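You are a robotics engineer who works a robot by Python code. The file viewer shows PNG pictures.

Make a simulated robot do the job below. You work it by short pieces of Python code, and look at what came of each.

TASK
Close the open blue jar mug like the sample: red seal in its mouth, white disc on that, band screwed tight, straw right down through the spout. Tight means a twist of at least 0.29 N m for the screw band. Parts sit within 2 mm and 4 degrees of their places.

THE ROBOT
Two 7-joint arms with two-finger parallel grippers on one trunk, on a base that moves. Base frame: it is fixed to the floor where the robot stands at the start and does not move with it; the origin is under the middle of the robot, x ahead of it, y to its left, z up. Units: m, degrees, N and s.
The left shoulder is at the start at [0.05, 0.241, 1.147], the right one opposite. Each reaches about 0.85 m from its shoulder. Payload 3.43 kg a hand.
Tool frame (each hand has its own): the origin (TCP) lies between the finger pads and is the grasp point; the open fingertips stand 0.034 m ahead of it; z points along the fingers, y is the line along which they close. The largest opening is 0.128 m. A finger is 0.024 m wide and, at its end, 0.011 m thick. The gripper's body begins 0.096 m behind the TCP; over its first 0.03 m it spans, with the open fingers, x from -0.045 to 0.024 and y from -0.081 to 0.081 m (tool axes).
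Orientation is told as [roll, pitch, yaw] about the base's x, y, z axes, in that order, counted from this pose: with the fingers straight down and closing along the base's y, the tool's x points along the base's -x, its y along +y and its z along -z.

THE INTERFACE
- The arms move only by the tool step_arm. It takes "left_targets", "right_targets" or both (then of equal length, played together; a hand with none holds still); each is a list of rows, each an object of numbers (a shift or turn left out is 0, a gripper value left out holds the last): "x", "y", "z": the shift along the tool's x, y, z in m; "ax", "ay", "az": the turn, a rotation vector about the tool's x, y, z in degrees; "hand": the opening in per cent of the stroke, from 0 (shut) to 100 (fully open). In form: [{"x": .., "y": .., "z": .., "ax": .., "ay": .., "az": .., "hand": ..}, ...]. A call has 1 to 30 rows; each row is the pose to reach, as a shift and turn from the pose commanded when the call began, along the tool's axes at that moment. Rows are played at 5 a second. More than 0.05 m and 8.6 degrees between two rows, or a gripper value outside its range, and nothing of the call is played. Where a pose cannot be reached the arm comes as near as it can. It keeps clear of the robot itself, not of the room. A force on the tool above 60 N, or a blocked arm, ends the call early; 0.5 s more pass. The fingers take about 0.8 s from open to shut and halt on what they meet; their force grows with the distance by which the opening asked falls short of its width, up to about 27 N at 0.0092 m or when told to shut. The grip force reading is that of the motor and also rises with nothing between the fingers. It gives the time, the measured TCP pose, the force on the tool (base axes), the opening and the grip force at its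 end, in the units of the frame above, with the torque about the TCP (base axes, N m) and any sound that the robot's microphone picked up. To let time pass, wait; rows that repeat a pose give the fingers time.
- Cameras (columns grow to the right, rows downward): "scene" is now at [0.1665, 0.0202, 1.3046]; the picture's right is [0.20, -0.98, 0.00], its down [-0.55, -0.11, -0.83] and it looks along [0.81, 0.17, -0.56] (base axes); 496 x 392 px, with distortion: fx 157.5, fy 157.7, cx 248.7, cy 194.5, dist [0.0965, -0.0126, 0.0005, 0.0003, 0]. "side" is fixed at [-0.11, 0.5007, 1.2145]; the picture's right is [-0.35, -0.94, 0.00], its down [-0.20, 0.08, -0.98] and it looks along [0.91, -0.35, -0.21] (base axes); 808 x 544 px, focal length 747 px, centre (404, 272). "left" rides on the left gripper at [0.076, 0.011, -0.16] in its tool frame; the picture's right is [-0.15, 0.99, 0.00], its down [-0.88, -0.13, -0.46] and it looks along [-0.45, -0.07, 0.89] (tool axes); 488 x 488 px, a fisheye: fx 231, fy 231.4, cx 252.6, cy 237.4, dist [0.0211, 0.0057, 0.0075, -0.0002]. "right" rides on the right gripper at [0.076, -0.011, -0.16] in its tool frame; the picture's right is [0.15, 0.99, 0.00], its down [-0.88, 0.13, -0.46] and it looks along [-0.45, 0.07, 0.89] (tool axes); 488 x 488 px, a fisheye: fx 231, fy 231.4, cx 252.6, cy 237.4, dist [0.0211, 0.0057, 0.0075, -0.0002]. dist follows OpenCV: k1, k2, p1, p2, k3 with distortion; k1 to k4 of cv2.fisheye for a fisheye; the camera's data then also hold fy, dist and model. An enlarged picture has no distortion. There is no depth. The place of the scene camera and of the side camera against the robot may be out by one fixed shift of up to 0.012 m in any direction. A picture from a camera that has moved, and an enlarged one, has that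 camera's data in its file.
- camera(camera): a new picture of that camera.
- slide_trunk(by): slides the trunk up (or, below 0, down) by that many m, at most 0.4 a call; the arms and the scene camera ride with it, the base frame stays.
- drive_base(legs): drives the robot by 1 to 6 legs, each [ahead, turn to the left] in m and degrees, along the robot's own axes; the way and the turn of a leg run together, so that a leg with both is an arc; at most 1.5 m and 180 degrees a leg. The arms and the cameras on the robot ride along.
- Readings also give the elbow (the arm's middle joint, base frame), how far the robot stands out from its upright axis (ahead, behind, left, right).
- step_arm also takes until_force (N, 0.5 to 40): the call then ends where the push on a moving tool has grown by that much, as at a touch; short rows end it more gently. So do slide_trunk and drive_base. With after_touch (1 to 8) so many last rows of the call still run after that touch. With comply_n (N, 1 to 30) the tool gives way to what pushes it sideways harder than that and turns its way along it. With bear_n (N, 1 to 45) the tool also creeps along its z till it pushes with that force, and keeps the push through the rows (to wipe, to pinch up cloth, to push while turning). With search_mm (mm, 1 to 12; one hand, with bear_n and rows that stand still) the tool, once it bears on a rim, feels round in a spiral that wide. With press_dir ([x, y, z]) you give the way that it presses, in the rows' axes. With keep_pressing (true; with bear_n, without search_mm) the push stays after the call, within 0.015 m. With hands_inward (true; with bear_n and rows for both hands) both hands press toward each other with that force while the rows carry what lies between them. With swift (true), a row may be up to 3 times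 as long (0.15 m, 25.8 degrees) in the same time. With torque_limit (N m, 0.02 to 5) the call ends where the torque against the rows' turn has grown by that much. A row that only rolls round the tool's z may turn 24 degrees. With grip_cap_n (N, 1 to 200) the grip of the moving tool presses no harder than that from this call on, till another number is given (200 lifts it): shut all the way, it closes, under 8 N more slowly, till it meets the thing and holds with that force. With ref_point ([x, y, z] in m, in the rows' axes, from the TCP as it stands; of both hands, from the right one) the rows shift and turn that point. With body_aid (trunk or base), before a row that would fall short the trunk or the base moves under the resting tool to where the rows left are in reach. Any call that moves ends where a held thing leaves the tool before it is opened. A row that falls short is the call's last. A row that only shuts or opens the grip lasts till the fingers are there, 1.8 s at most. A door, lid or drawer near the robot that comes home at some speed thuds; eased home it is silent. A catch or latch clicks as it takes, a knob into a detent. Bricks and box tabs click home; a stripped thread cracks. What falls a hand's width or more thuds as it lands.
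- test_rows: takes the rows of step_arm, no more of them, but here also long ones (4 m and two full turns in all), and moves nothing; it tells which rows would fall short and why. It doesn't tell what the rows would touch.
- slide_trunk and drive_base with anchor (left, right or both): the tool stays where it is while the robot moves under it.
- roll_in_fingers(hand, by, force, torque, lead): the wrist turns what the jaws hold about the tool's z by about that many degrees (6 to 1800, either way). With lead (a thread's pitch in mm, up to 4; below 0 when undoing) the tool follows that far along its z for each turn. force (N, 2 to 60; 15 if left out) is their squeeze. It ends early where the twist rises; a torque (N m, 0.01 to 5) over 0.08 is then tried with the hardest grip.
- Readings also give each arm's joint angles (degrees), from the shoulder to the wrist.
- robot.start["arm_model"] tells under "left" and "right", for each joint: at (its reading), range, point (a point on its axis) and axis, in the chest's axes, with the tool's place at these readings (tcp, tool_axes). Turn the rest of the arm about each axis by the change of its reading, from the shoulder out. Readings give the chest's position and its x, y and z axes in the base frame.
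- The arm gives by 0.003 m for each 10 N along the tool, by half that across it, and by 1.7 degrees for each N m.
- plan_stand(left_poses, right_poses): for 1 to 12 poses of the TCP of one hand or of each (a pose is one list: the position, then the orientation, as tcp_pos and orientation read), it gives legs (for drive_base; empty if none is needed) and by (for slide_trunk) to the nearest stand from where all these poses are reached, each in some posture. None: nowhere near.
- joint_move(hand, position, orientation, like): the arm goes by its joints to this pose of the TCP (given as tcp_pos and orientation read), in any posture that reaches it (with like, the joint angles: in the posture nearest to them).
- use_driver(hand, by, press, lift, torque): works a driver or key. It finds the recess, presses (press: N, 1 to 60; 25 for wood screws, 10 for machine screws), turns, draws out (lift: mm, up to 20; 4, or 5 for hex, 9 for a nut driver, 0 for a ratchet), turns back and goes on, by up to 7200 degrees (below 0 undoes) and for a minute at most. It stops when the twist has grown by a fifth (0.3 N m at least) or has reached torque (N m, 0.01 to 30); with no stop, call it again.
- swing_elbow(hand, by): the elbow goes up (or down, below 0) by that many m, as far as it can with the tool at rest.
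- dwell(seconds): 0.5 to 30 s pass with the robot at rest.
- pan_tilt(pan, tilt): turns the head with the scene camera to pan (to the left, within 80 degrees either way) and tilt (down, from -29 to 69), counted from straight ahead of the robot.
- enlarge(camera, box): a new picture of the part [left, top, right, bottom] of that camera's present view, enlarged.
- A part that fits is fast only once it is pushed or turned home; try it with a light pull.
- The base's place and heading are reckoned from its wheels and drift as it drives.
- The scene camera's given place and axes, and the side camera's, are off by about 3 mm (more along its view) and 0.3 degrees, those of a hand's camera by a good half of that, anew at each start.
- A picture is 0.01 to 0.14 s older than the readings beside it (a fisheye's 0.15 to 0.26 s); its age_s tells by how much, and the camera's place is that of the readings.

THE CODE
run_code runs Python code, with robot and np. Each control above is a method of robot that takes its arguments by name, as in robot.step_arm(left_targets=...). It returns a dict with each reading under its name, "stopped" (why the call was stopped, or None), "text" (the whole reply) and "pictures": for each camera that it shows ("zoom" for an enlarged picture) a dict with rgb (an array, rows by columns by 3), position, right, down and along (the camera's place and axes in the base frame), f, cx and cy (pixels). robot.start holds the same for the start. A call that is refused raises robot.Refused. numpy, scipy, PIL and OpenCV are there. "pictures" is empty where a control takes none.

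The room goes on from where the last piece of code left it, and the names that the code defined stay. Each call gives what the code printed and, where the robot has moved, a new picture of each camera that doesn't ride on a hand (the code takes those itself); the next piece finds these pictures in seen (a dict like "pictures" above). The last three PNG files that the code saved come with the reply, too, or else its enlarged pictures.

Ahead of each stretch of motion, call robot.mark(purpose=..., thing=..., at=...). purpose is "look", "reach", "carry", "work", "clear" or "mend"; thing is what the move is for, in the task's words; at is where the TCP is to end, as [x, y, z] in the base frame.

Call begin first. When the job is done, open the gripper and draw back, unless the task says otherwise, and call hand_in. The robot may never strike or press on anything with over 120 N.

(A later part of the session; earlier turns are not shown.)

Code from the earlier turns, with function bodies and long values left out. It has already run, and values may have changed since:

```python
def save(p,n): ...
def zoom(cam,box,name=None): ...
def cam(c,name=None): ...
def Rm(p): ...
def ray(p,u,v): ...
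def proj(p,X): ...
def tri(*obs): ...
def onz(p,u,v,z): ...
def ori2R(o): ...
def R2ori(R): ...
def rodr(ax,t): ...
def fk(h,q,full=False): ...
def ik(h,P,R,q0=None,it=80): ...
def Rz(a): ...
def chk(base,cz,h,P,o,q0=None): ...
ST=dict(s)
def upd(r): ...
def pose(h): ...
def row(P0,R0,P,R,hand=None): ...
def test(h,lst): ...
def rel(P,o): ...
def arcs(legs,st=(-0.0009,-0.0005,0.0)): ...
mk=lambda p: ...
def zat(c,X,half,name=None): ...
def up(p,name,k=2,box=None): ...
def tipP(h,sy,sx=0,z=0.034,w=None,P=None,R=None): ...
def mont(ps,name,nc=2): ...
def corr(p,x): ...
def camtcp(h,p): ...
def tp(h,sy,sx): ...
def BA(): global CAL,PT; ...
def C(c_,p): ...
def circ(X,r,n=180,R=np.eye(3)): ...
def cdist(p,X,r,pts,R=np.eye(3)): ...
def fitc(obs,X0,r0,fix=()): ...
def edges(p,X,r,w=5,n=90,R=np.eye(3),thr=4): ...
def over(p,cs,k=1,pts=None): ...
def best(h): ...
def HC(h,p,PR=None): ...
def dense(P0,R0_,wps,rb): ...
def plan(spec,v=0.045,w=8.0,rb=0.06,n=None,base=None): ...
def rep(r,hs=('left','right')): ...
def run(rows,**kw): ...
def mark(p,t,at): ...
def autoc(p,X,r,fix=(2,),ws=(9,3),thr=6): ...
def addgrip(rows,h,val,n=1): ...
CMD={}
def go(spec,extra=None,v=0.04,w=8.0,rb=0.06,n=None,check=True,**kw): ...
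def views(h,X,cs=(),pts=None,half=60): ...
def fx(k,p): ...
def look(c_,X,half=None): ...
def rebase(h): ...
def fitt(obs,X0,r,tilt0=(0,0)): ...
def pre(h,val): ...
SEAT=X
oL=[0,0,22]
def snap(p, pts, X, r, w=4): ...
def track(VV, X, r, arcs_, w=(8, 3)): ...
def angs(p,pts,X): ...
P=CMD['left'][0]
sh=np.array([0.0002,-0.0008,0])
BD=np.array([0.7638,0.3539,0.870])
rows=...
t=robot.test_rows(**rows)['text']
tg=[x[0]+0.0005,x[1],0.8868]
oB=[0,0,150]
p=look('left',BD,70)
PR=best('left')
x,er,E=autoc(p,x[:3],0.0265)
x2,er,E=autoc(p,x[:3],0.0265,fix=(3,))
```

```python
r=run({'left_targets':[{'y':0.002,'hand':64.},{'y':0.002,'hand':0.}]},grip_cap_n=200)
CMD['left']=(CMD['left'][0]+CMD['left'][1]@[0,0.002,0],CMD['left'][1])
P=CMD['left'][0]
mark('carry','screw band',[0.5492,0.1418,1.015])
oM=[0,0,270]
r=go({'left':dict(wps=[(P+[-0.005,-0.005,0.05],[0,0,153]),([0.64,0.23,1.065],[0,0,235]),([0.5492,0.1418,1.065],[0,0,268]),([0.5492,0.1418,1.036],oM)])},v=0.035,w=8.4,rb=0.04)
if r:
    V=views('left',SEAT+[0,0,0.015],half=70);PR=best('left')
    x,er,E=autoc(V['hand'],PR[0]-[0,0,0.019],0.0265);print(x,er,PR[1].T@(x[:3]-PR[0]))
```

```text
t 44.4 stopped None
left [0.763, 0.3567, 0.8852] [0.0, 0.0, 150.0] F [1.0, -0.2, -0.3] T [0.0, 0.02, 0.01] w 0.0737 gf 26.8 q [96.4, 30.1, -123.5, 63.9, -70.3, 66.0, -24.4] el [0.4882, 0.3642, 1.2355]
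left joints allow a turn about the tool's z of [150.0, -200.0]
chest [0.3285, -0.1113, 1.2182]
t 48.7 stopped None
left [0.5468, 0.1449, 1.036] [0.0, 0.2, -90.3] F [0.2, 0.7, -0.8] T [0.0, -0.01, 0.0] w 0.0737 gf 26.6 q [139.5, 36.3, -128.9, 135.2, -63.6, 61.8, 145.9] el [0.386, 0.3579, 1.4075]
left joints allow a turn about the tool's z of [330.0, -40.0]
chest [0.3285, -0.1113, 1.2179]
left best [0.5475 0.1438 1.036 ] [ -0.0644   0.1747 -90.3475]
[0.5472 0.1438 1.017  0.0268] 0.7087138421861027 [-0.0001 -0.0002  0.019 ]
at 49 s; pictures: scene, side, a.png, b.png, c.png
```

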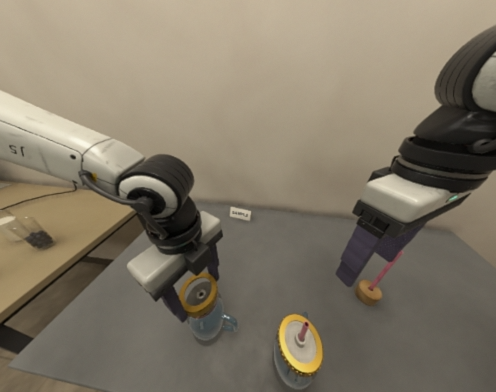

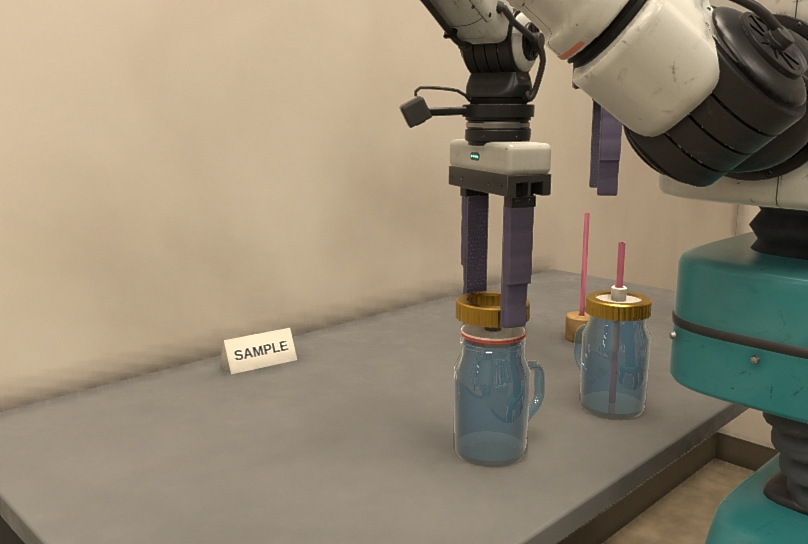

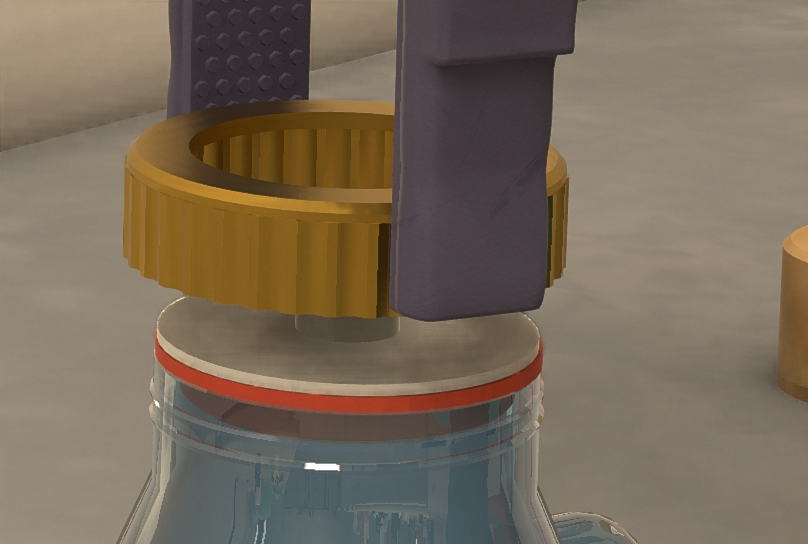

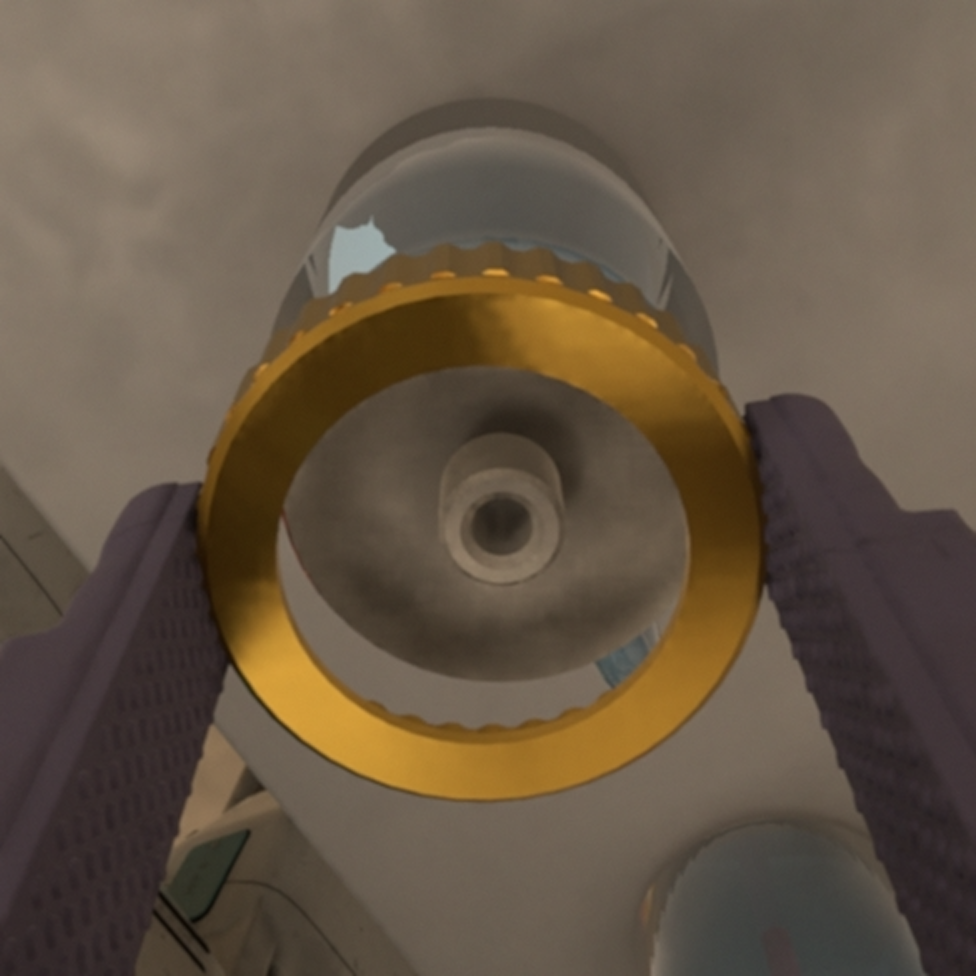

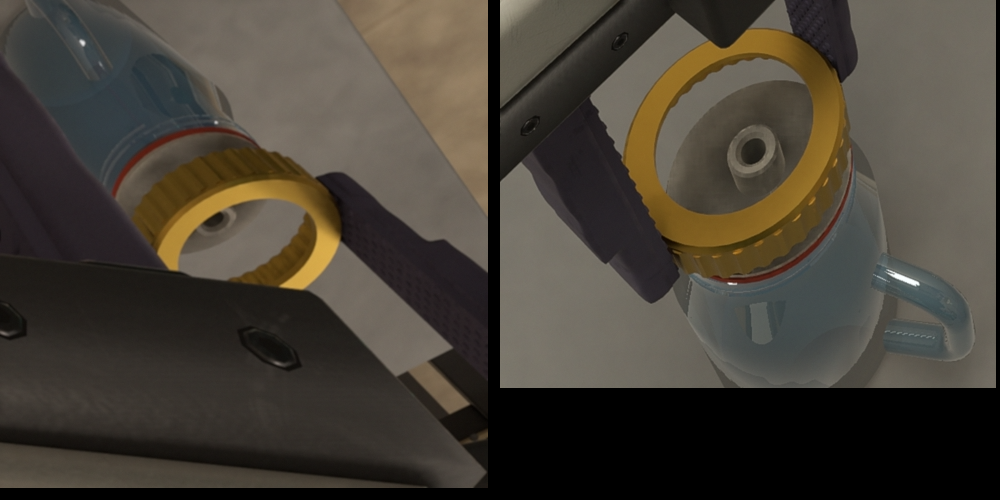

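```python
def bandoff(V):
    PR=best('left')
    xb,er,E=autoc(V['hand'],PR[0]-[0,0,0.019],0.0265)
    xs,er2,E=autoc(V['hand'],SPG,0.0088,ws=(4,2),thr=2)
    print('hand: band',xb,'spout',xs,er2,'need',xs[:2]-xb[:2])
    b2,er,E=autoc(V['scene'],PR[0]+[0.001,-0.001,-0.0185],0.0265,ws=(6,2))
    print('scene: band',b2,er,'need',SEAT[:2]-b2[:2])
    mont([over(V['hand'],[(xb[:3],xb[3]),(xs[:3],xs[3])]),over(V['scene'],[(b2[:3],b2[3]),(SEAT+[0,0,.018],.009)])],'b.png');up(over(V['side'],[(b2[:3],b2[3])]),'a.png',1)
    return xs[:2]-xb[:2]
SPG=onz(V['hand'],250.5,263,1.002)
nd=bandoff(V)
rebase('left');P=CMD['left'][0]
r=go({'left':dict(wps=[(P+[nd[0]*0.4,nd[1]*0.4,-0.007],oM)])},v=0.005)
V=views('left',SEAT+[0,0,0.015],half=70);nd=bandoff(V)
```

```text
hand: band [0.5472 0.1438 1.017  0.0268] spout [0.5497 0.143  1.002  0.0085] 0.669370012370194 need [ 0.0025 -0.0008]
scene: band [0.5489 0.1432 1.0175 0.0263] 0.7272977635500912 need [ 0.0012 -0.0025]
t 49.8 stopped None
left [0.5494, 0.1441, 1.029] [0.0, 0.1, -89.8] F [-0.5, 0.4, -0.4] T [-0.01, -0.02, -0.01] w 0.0737 gf 26.7 q [138.6, 35.8, -129.7, 135.2, -65.0, 60.6, 147.0] el [0.39, 0.355, 1.4095]
left joints allow a turn about the tool's z of [330.0, -40.0]
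chest [0.3286, -0.1113, 1.2179]
left best [0.5494 0.1439 1.0288] [ -0.0025   0.0877 -89.8495]
hand: band [0.5492 0.1439 1.0098 0.0267] spout [0.55   0.143  1.002  0.0084] 0.800170167864312 need [ 0.0008 -0.0009]
scene: band [0.5502 0.1431 1.0103 0.0262] 0.8566833865108107 need [-0.0002 -0.0024]
at 50 s; pictures: scene, side, c.png, b.png, a.png
```

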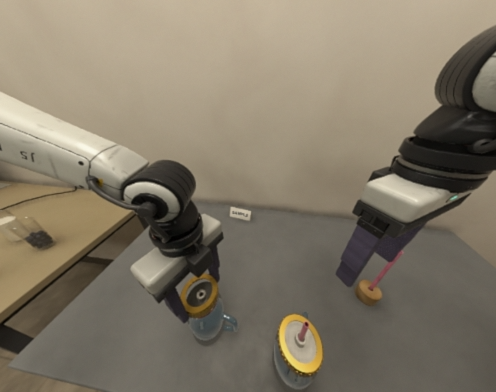

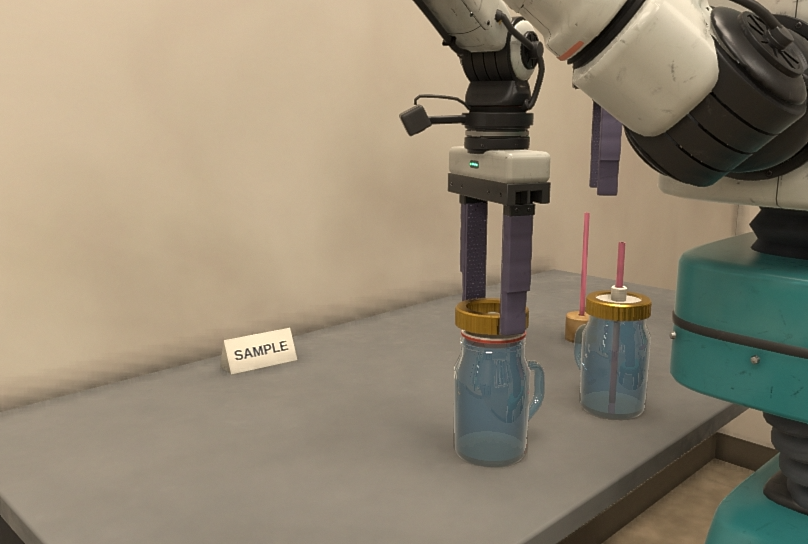

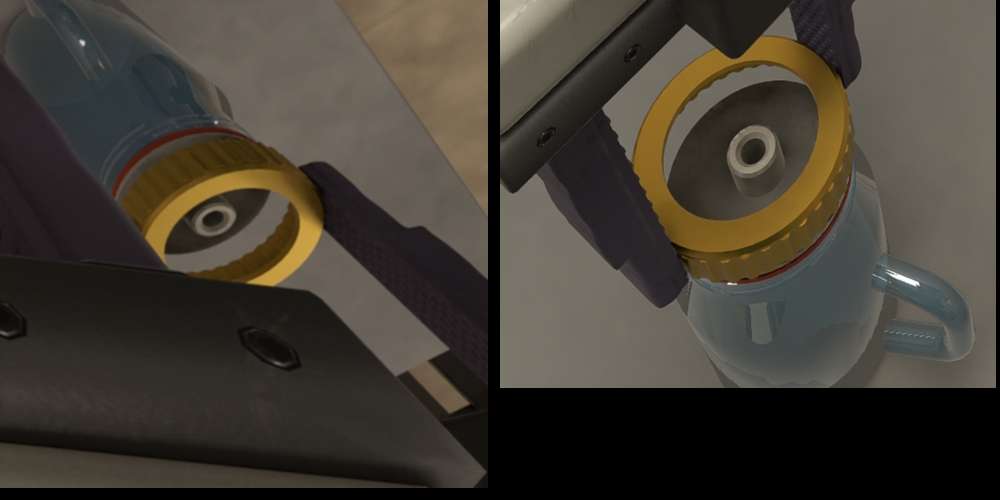

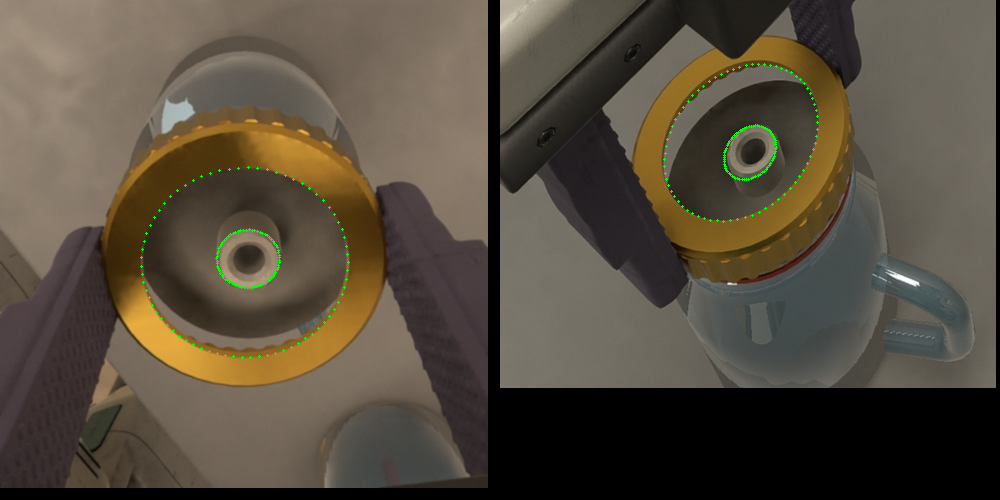

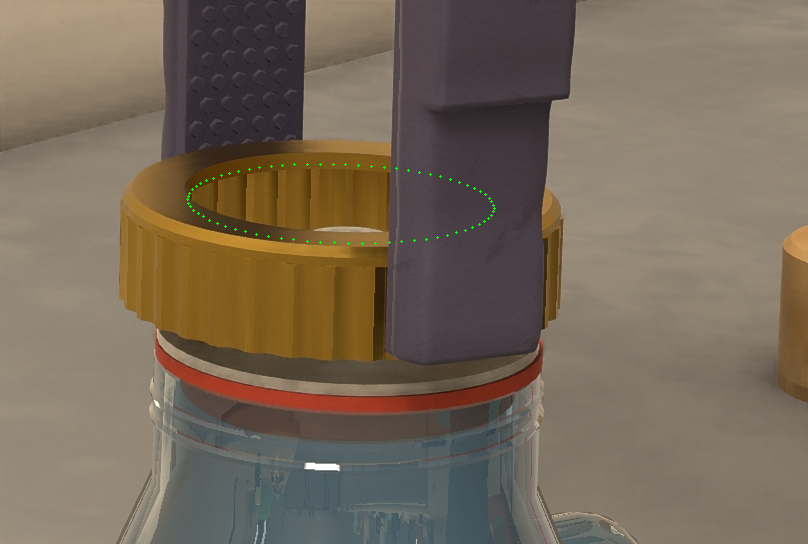

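```python
rebase('left');P=CMD['left'][0];sh=np.array([0.0005,-0.0018,0])
mark('carry','screw band',P+sh-[0,0,0.016])
r=go({'left':dict(wps=[(P+sh-[0,0,0.002],oM),(P+sh-[0,0,0.024],oM)])},v=0.003,rb=0.001,until_force=5)
V=views('left',SEAT+[0,0,0.0],half=70);nd=bandoff(V)
```

```text
t 51.6 stopped stopped in row 6 (left hand): the force on the tool changed by as much as was asked; the commanded pose now lies on the row's line, as far along as the tool got
left [0.551, 0.1397, 1.0206] [0.0, 0.1, -89.8] F [-0.5, 0.5, 0.4] T [0.02, -0.02, -0.01] w 0.0737 gf 27.1 q [137.2, 34.4, -130.1, 135.1, -66.6, 59.2, 148.4] el [0.3962, 0.3527, 1.4029]
left joints allow a turn about the tool's z of [330.0, -40.0]
stopped in row 6 (left hand) the force on the tool changed by as much as was asked; the commanded pose now lies on the row's line, as far along as the tool got
chest [0.3285, -0.1113, 1.2178]
left best [0.5511 0.1404 1.0201] [ -0.0048   0.1344 -89.8736]
hand: band [0.5511 0.1412 1.0011 0.0261] spout [0.5498 0.1422 1.002  0.0086] 0.6718403917965682 need [-0.0012  0.0009]
scene: band [0.5522 0.1398 1.0016 0.0262] 0.6927293886548835 need [-0.0022  0.0009]
at 52 s; pictures: scene, side, c.png, b.png, a.png
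```

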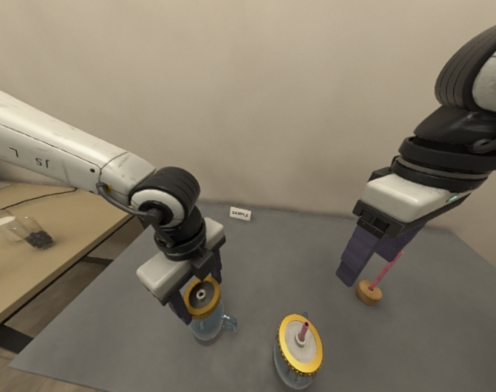

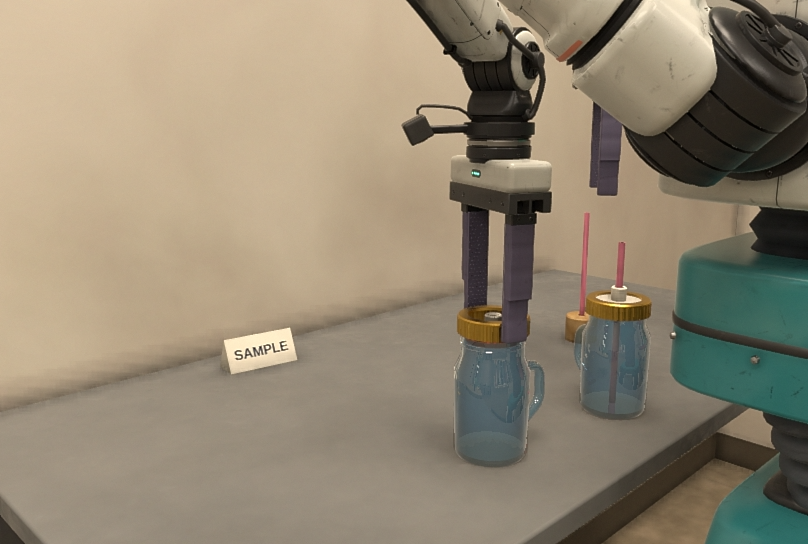

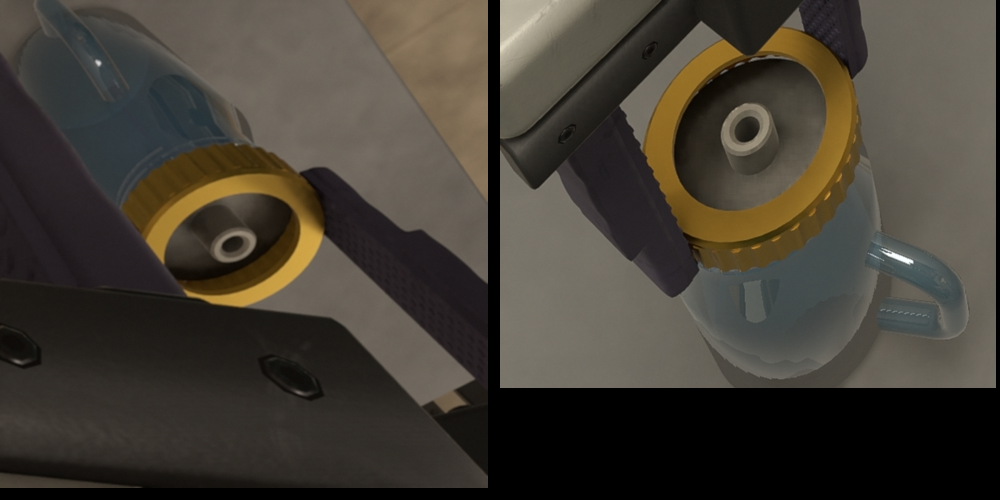

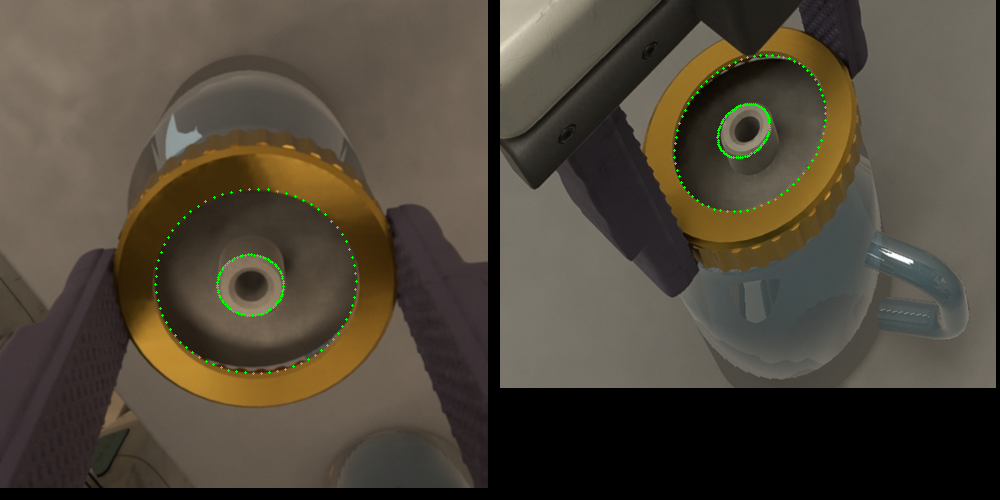

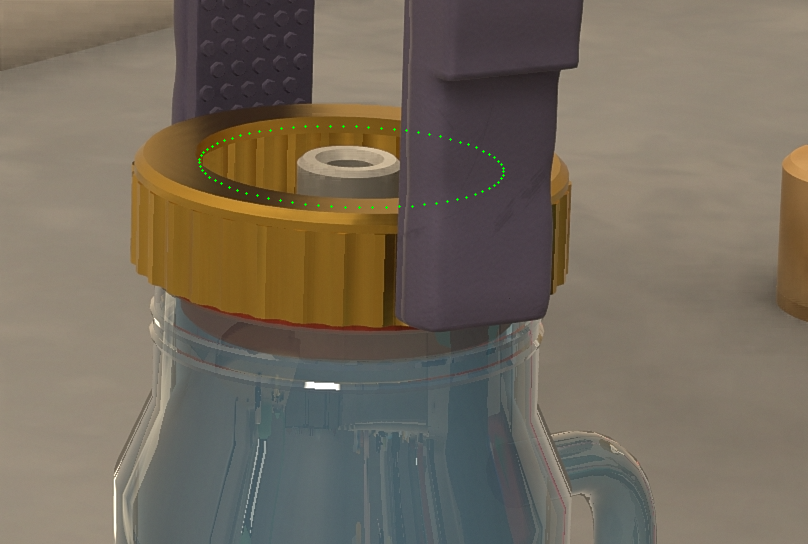

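```python
P=CMD['left'][0];sh=np.array([-0.0012,0.0008,0])
r=go({'left':dict(wps=[(P+sh,oM),(P+sh-[0,0,0.014],oM)])},v=0.002,rb=0.0005,until_force=7)
V=views('left',SEAT+[0,0,0.0],half=70);nd=bandoff(V)
```

```text
t 53.7 stopped stopped in row 8 (left hand): the force on the tool changed by as much as was asked; the commanded pose now lies on the row's line, as far along as the tool got
left [0.55, 0.1427, 1.0115] [0.0, 0.1, -89.8] F [-0.3, 0.6, -0.1] T [0.02, -0.01, -0.01] w 0.0737 gf 26.9 q [136.3, 34.4, -131.1, 135.7, -68.4, 58.2, 149.2] el [0.4004, 0.3564, 1.4004]
left joints allow a turn about the tool's z of [330.0, -30.0]
stopped in row 8 (left hand) the force on the tool changed by as much as was asked; the commanded pose now lies on the row's line, as far along as the tool got
chest [0.3284, -0.1113, 1.2178]
left best [0.5499 0.1422 1.0114] [ -0.0237   0.1244 -89.8432]
hand: band [0.5499 0.1429 0.9924 0.0262] spout [0.5506 0.1431 1.002  0.0085] 0.6446660959246276 need [0.0007 0.0001]
scene: band [0.5509 0.1417 0.9929 0.0264] 0.5627318467346092 need [-0.0009 -0.001 ]
at 54 s; pictures: scene, side, c.png, b.png, a.png
```

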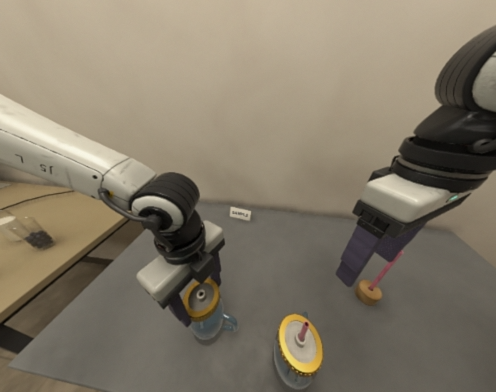

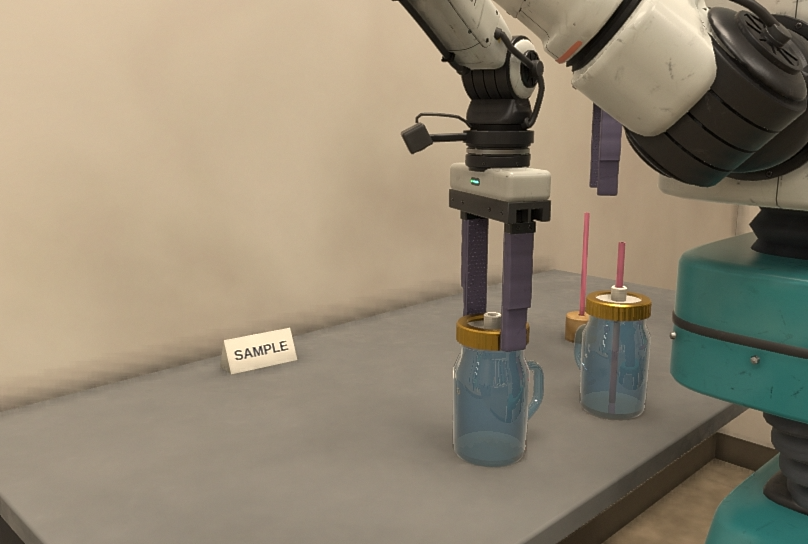

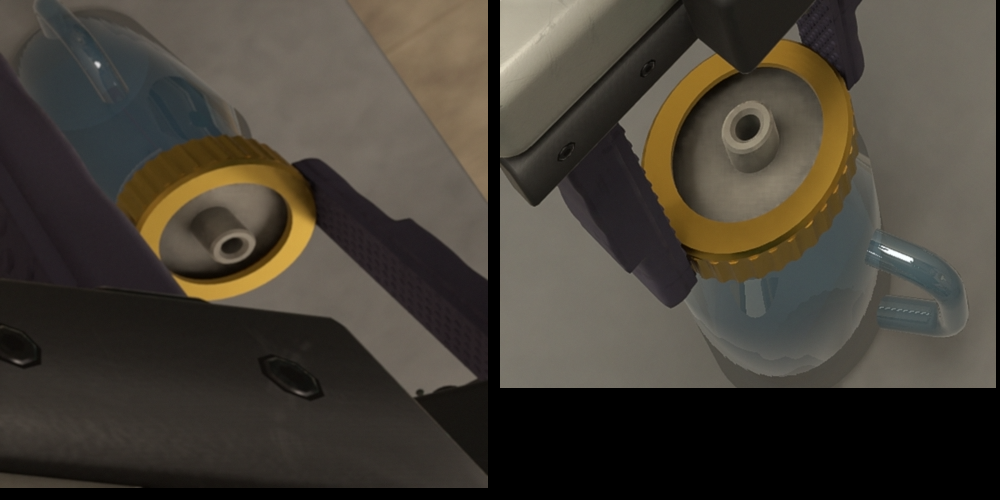

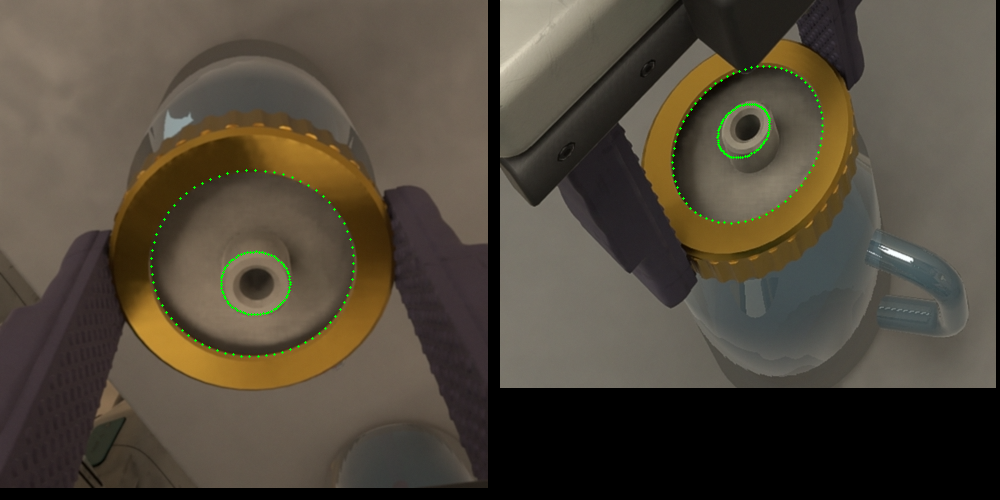

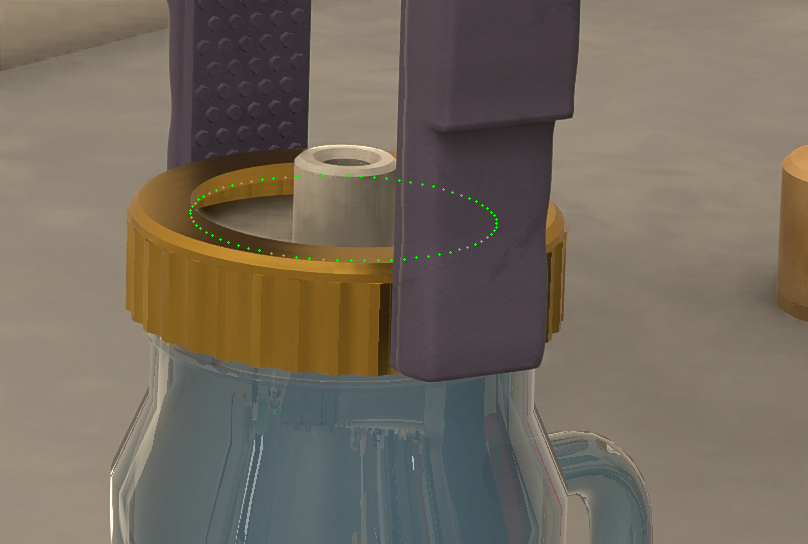

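```python
H0=look('scene',[0.565,0.11,0.94]);HS0=look('side',SEAT)
mark('work','screw band',[0.55,0.1425,1.008])
rows={'left_targets':[{'az':float(a_)} for a_ in [0,6,16,30,45,60,75,90,105,120,132,140]]}
print(robot.test_rows(left_targets=[{'az':float(a_)} for a_ in range(15,331,15)])['text'])
r=run(rows,bear_n=12,torque_limit=0.3);print(best('left')[0])
mont([HS0,look('side',SEAT)],'a.png',1);mont([H0,look('scene',[0.565,0.11,0.94]),look('left',SEAT,70),look('right',SEAT)],'b.png')
```

```text
every row is in reach
t 56.6 stopped None
left [0.5496, 0.1406, 1.0107] [-0.2, 0.4, 129.9] F [1.5, -0.5, 11.6] T [-0.19, 0.13, 0.07] w 0.0737 gf 26.8 q [120.8, 42.5, -115.2, 136.0, -76.7, 71.7, 14.3] el [0.4077, 0.3921, 1.3307]
left joints allow a turn about the tool's z of [190.0, -170.0]
chest [0.3284, -0.1117, 1.2179]
[0.5495 0.1411 1.01  ]
at 57 s; pictures: scene, side, a.png, b.png
```

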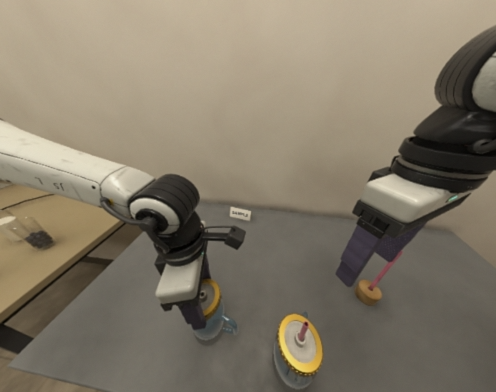

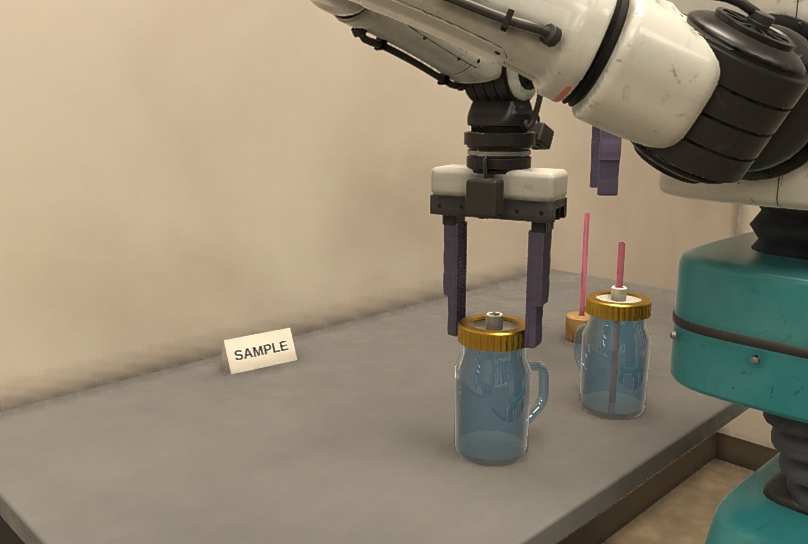

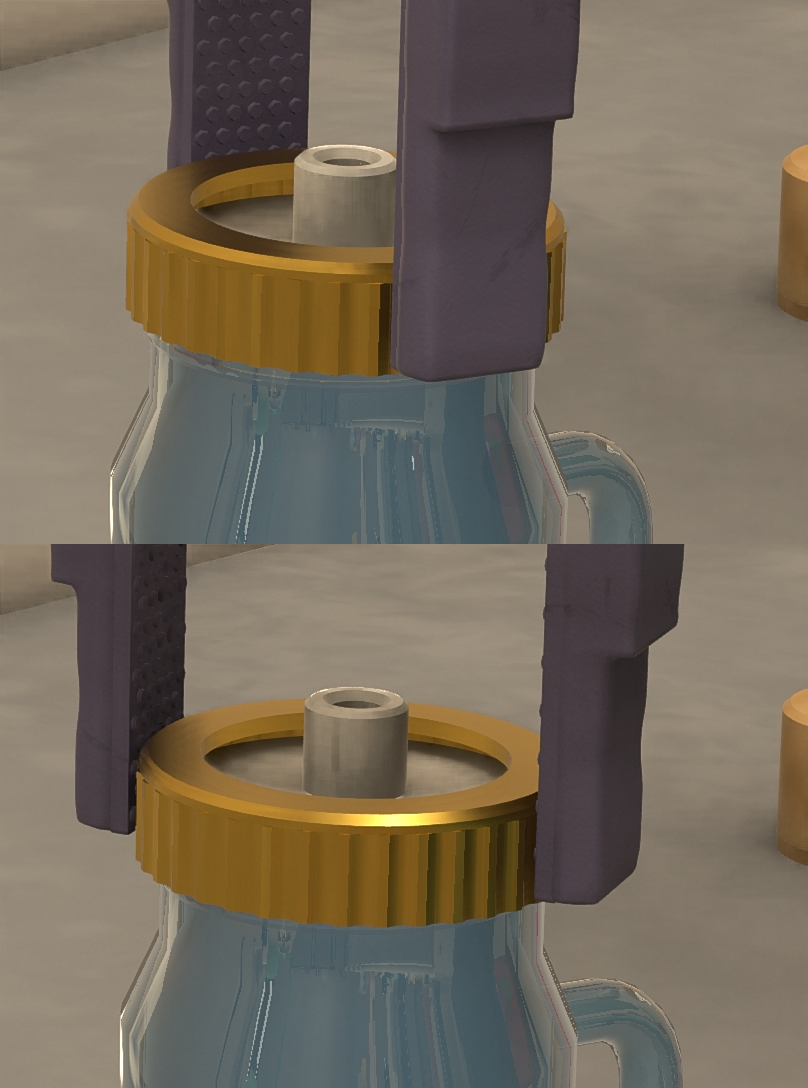

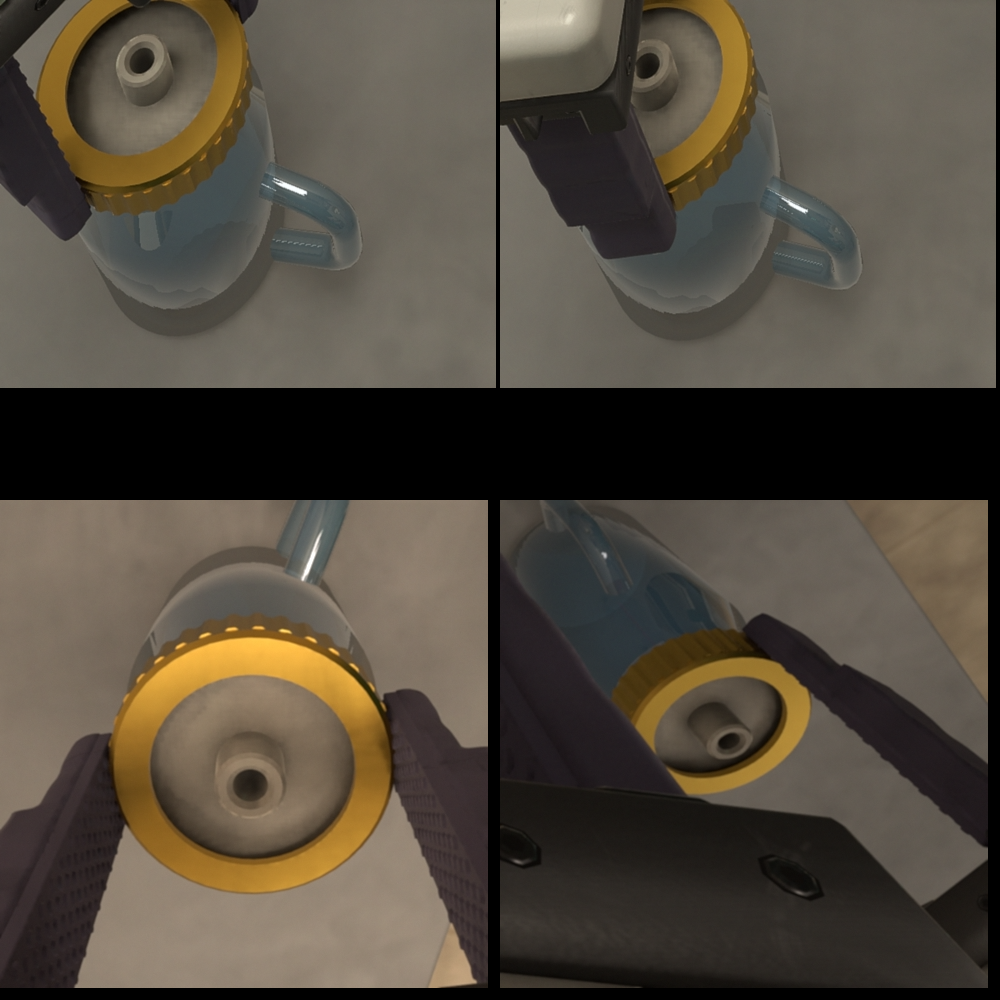

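```python
r=run({'left_targets':[{'az':float(a_)} for a_ in [5,15,28,39,45]]},bear_n=16,torque_limit=0.3);PB=best('left');print(PB[0],R2ori(PB[1]))
HS1=look('side',SEAT)
mont([H0,look('scene',[0.565,0.11,0.94]),look('left',SEAT,70),look('right',SEAT)],'b.png');up(HS1,'a.png',1)
M=PB[0].copy();oH=[0,75,85];RH=ori2R(oH);back=np.array([np.cos(np.radians(85)),np.sin(np.radians(85)),0])
PH=np.array([M[0],M[1],0.912])-0.008*RH[:,2]
CMD['left']=(PB[0]-[0,0,r['left_ft_force'][2]*0.0003],ori2R([0,0,85.1]))
spec={'left':dict(wps=[(np.array([M[0],M[1],0.975])+0.015*back,[0,35,85]),(PH,oH)]),
      'right':dict(wps=[([0.63,0.04,1.125],[0,0,90]),([M[0],M[1],1.10],[0,0,103]),([M[0],M[1],1.05],[0,0,105])])}
rows=plan(spec,v=0.03,w=7,base=CMD);print(len(rows['left_targets']),robot.test_rows(**rows)['text'])
```

```text
t 57.9 stopped None
left [0.5516, 0.1407, 1.0097] [-0.3, 0.2, 85.3] F [1.4, 2.0, 14.2] T [0.0, 0.24, 0.05] w 0.0737 gf 27.1 q [116.5, 43.5, -110.9, 135.8, -78.1, 75.1, -29.6] el [0.4083, 0.3994, 1.3188]
left joints allow a turn about the tool's z of [140.0, -220.0]
chest [0.3282, -0.1117, 1.2179]
[0.5507 0.1404 1.0091] [-0.253   0.1179 85.2753]
14 every row is in reach
at 58 s; pictures: scene, side, b.png, a.png
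```

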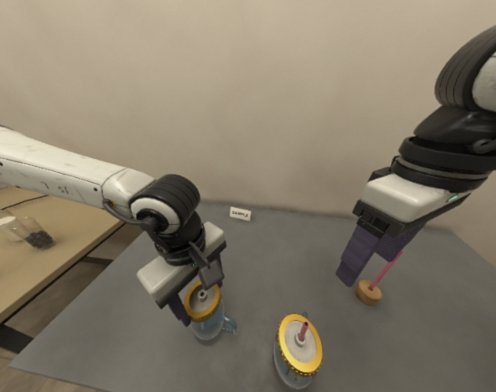

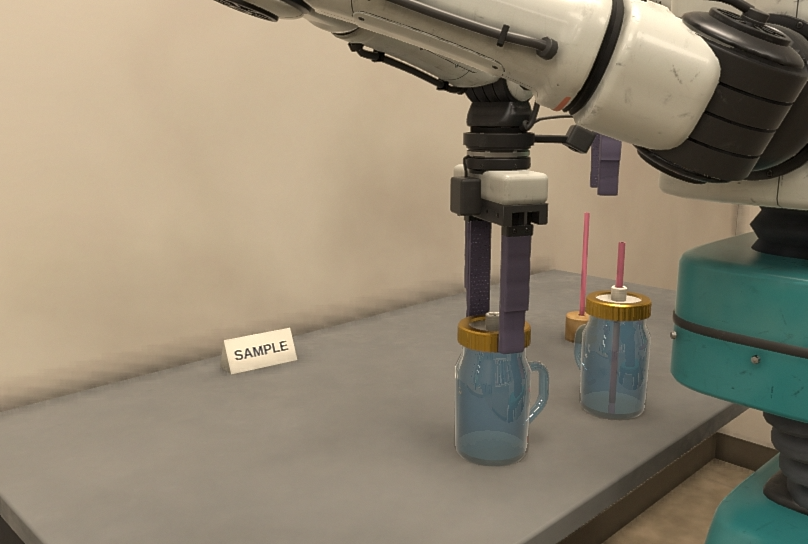

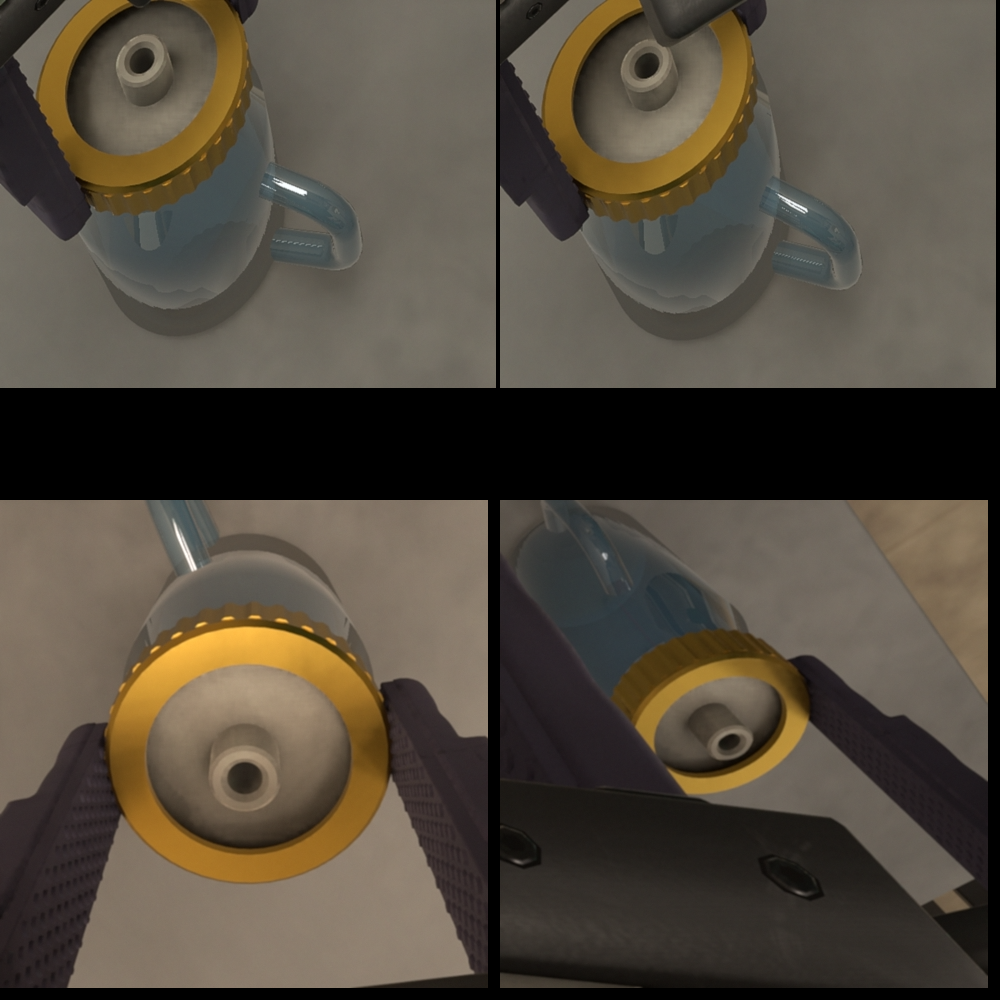

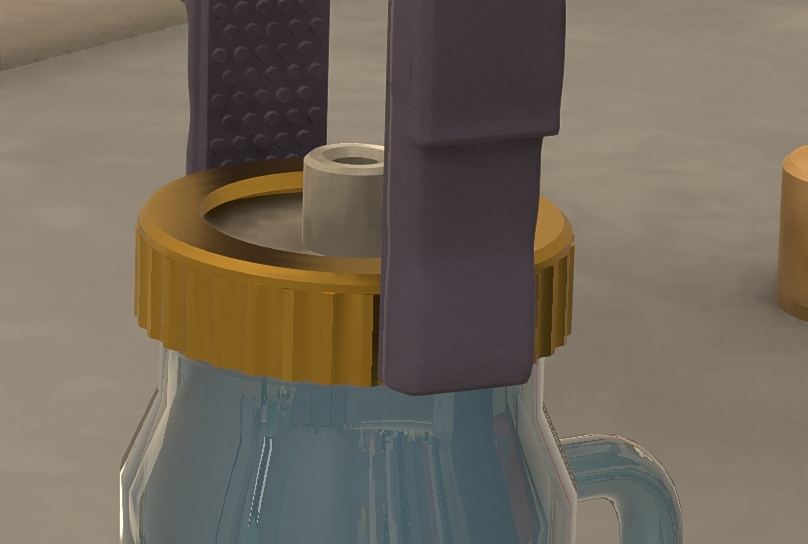

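```python
mark('reach','blue jar mug',PH)
r=go(spec,v=0.03,w=7,extra=pre('left',84))
if r:
    cam('left','a.png')
    PR=best('right');pr=look('right',[M[0],M[1],0.991],70);x,er,E=autoc(pr,[M[0],M[1],0.991],0.0265);print(x,er)
    x2,er,E=autoc(pr,x[:3],0.0265,fix=(3,));print(x2,er)
    pl=look('left',[M[0],M[1],0.93],95)
    mont([over(pr,[(x[:3],x[3])]),over(pl,[([M[0],M[1],z_],0.04) for z_ in(0.87,0.91,0.945)]),look('scene',[M[0],M[1],0.94])],'b.png')
```

```text
t 62.1 stopped None
left [0.5489, 0.1503, 0.912] [0.3, 75.0, 85.1] F [-1.2, 0.8, -0.1] T [0.0, 0.0, 0.02] w 0.1076 gf 0.0 q [68.9, 60.0, -107.9, 92.8, -20.8, 72.0, -122.4] el [0.3344, 0.4308, 1.1499]
right [0.5509, 0.1383, 1.0464] [-0.1, 0.2, 105.4] F [0.5, 0.1, -0.9] T [0.0, -0.02, 0.04] w 0.0911 gf 0.2 q [99.8, -13.8, -86.2, 87.5, -80.7, 92.1, -161.4] el [0.6995, -0.1167, 1.2655]
left joints allow a turn about the tool's z of [60.0, -310.0]
right joints allow a turn about the tool's z of [230.0, -10.0]
chest [0.3286, -0.1112, 1.2177]
left best [0.5485 0.1504 0.9127] [ 0.2794 74.9702 84.9663]
right best [0.5512 0.1391 1.0462] [ -0.1503   0.161  105.3437]
[0.5506 0.1387 0.991  0.0262] 0.5955757932724564
[0.5503 0.1394 0.9889 0.0265] 0.5830064712600969
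at 62 s; pictures: scene, side, a.png, b.png
```

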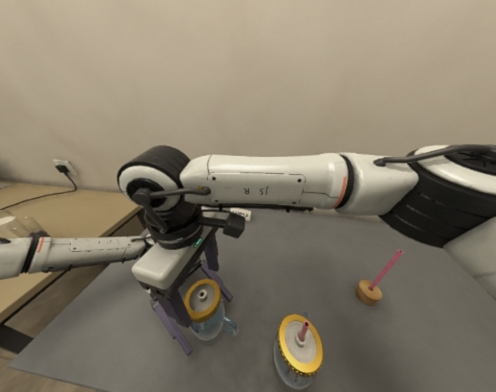

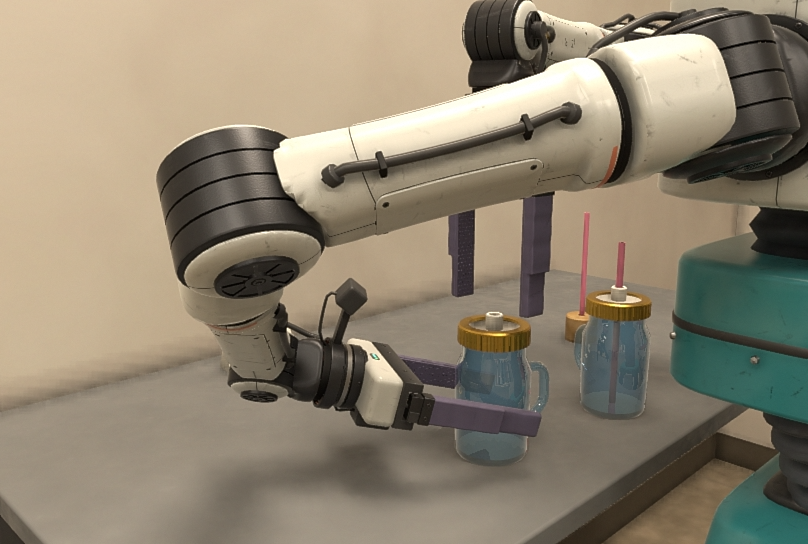

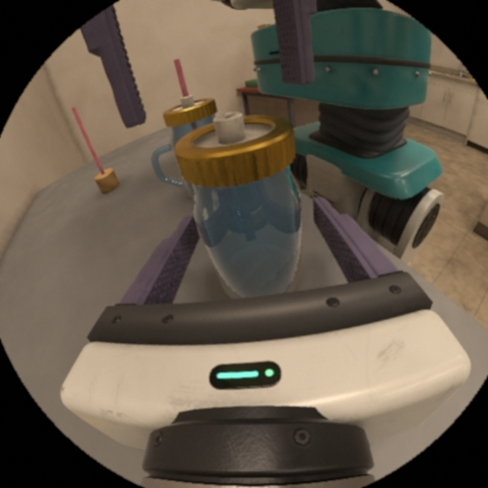

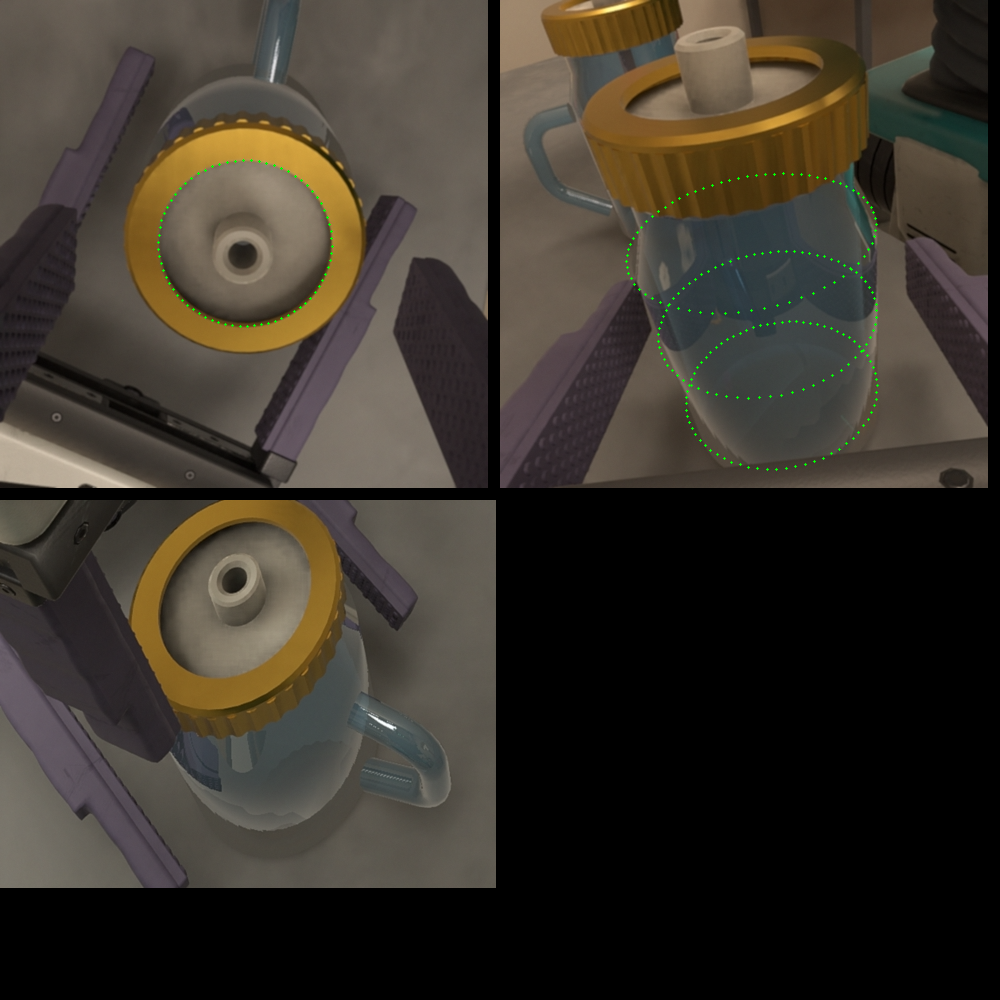

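```python
rebase('left');CMD['right']=(best('right')[0],ori2R([-0.05,0.05,105.1]))
PL=CMD['left'][0]+[0.002,-0.001,0];tg=[0.5504,0.1392,1.0088]
mark('reach','screw band',tg)
r=go({'left':dict(wps=[(PL,oH)],hand=68,when=(0,1)),'right':dict(wps=[(tg,[0,0,105])],hand=66,when=(0.4,1))},v=0.018,extra=lambda R_:addgrip(R_,'left',0),grip_cap_n=200)
PR=best('right');pr=look('right',[M[0],M[1],0.991],70);x,er,E=autoc(pr,[0.5504,0.1392,0.990],0.0265);print(x,er,PR[1].T@(x[:3]-PR[0]))
x2,er,E=autoc(pr,x[:3],0.0265,fix=(3,));print(x2,er,PR[1].T@(x2[:3]-PR[0]))
mont([over(pr,[(x[:3],x[3])]),look('left',[M[0],M[1],0.96],95)],'b.png');up(look('side',SEAT),'a.png',1)
```

```text
t 64.4 stopped None
left [0.5504, 0.1469, 0.9136] [0.3, 75.0, 85.0] F [0.2, 0.0, 1.0] T [0.03, -0.05, -0.03] w 0.0795 gf 27.4 q [68.8, 59.7, -107.7, 93.0, -20.8, 71.6, -122.1] el [0.3328, 0.4292, 1.1481]
right [0.5505, 0.1406, 1.0097] [-0.2, 0.1, 105.3] F [0.3, -0.4, 0.7] T [-0.03, 0.04, -0.03] w 0.0842 gf 0.0 q [96.5, -14.1, -90.1, 88.4, -83.8, 88.7, -160.7] el [0.7029, -0.1187, 1.2507]
left joints allow a turn about the tool's z of [60.0, -310.0]
right joints allow a turn about the tool's z of [260.0, -10.0]
chest [0.3286, -0.1113, 1.2177]
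left best [0.5502 0.1474 0.9134] [ 0.3697 75.0091 85.0329]
right best [0.5502 0.1404 1.01  ] [ -0.1885   0.0945 105.269 ]
[0.5506 0.1411 0.99   0.0269] 0.6402579485237113 [-0.0006 -0.0005  0.02  ]
[0.551  0.14   0.9927 0.0265] 0.6962101144434096 [ 0.0005 -0.0006  0.0173]
at 64 s; pictures: scene, side, b.png, a.png
```

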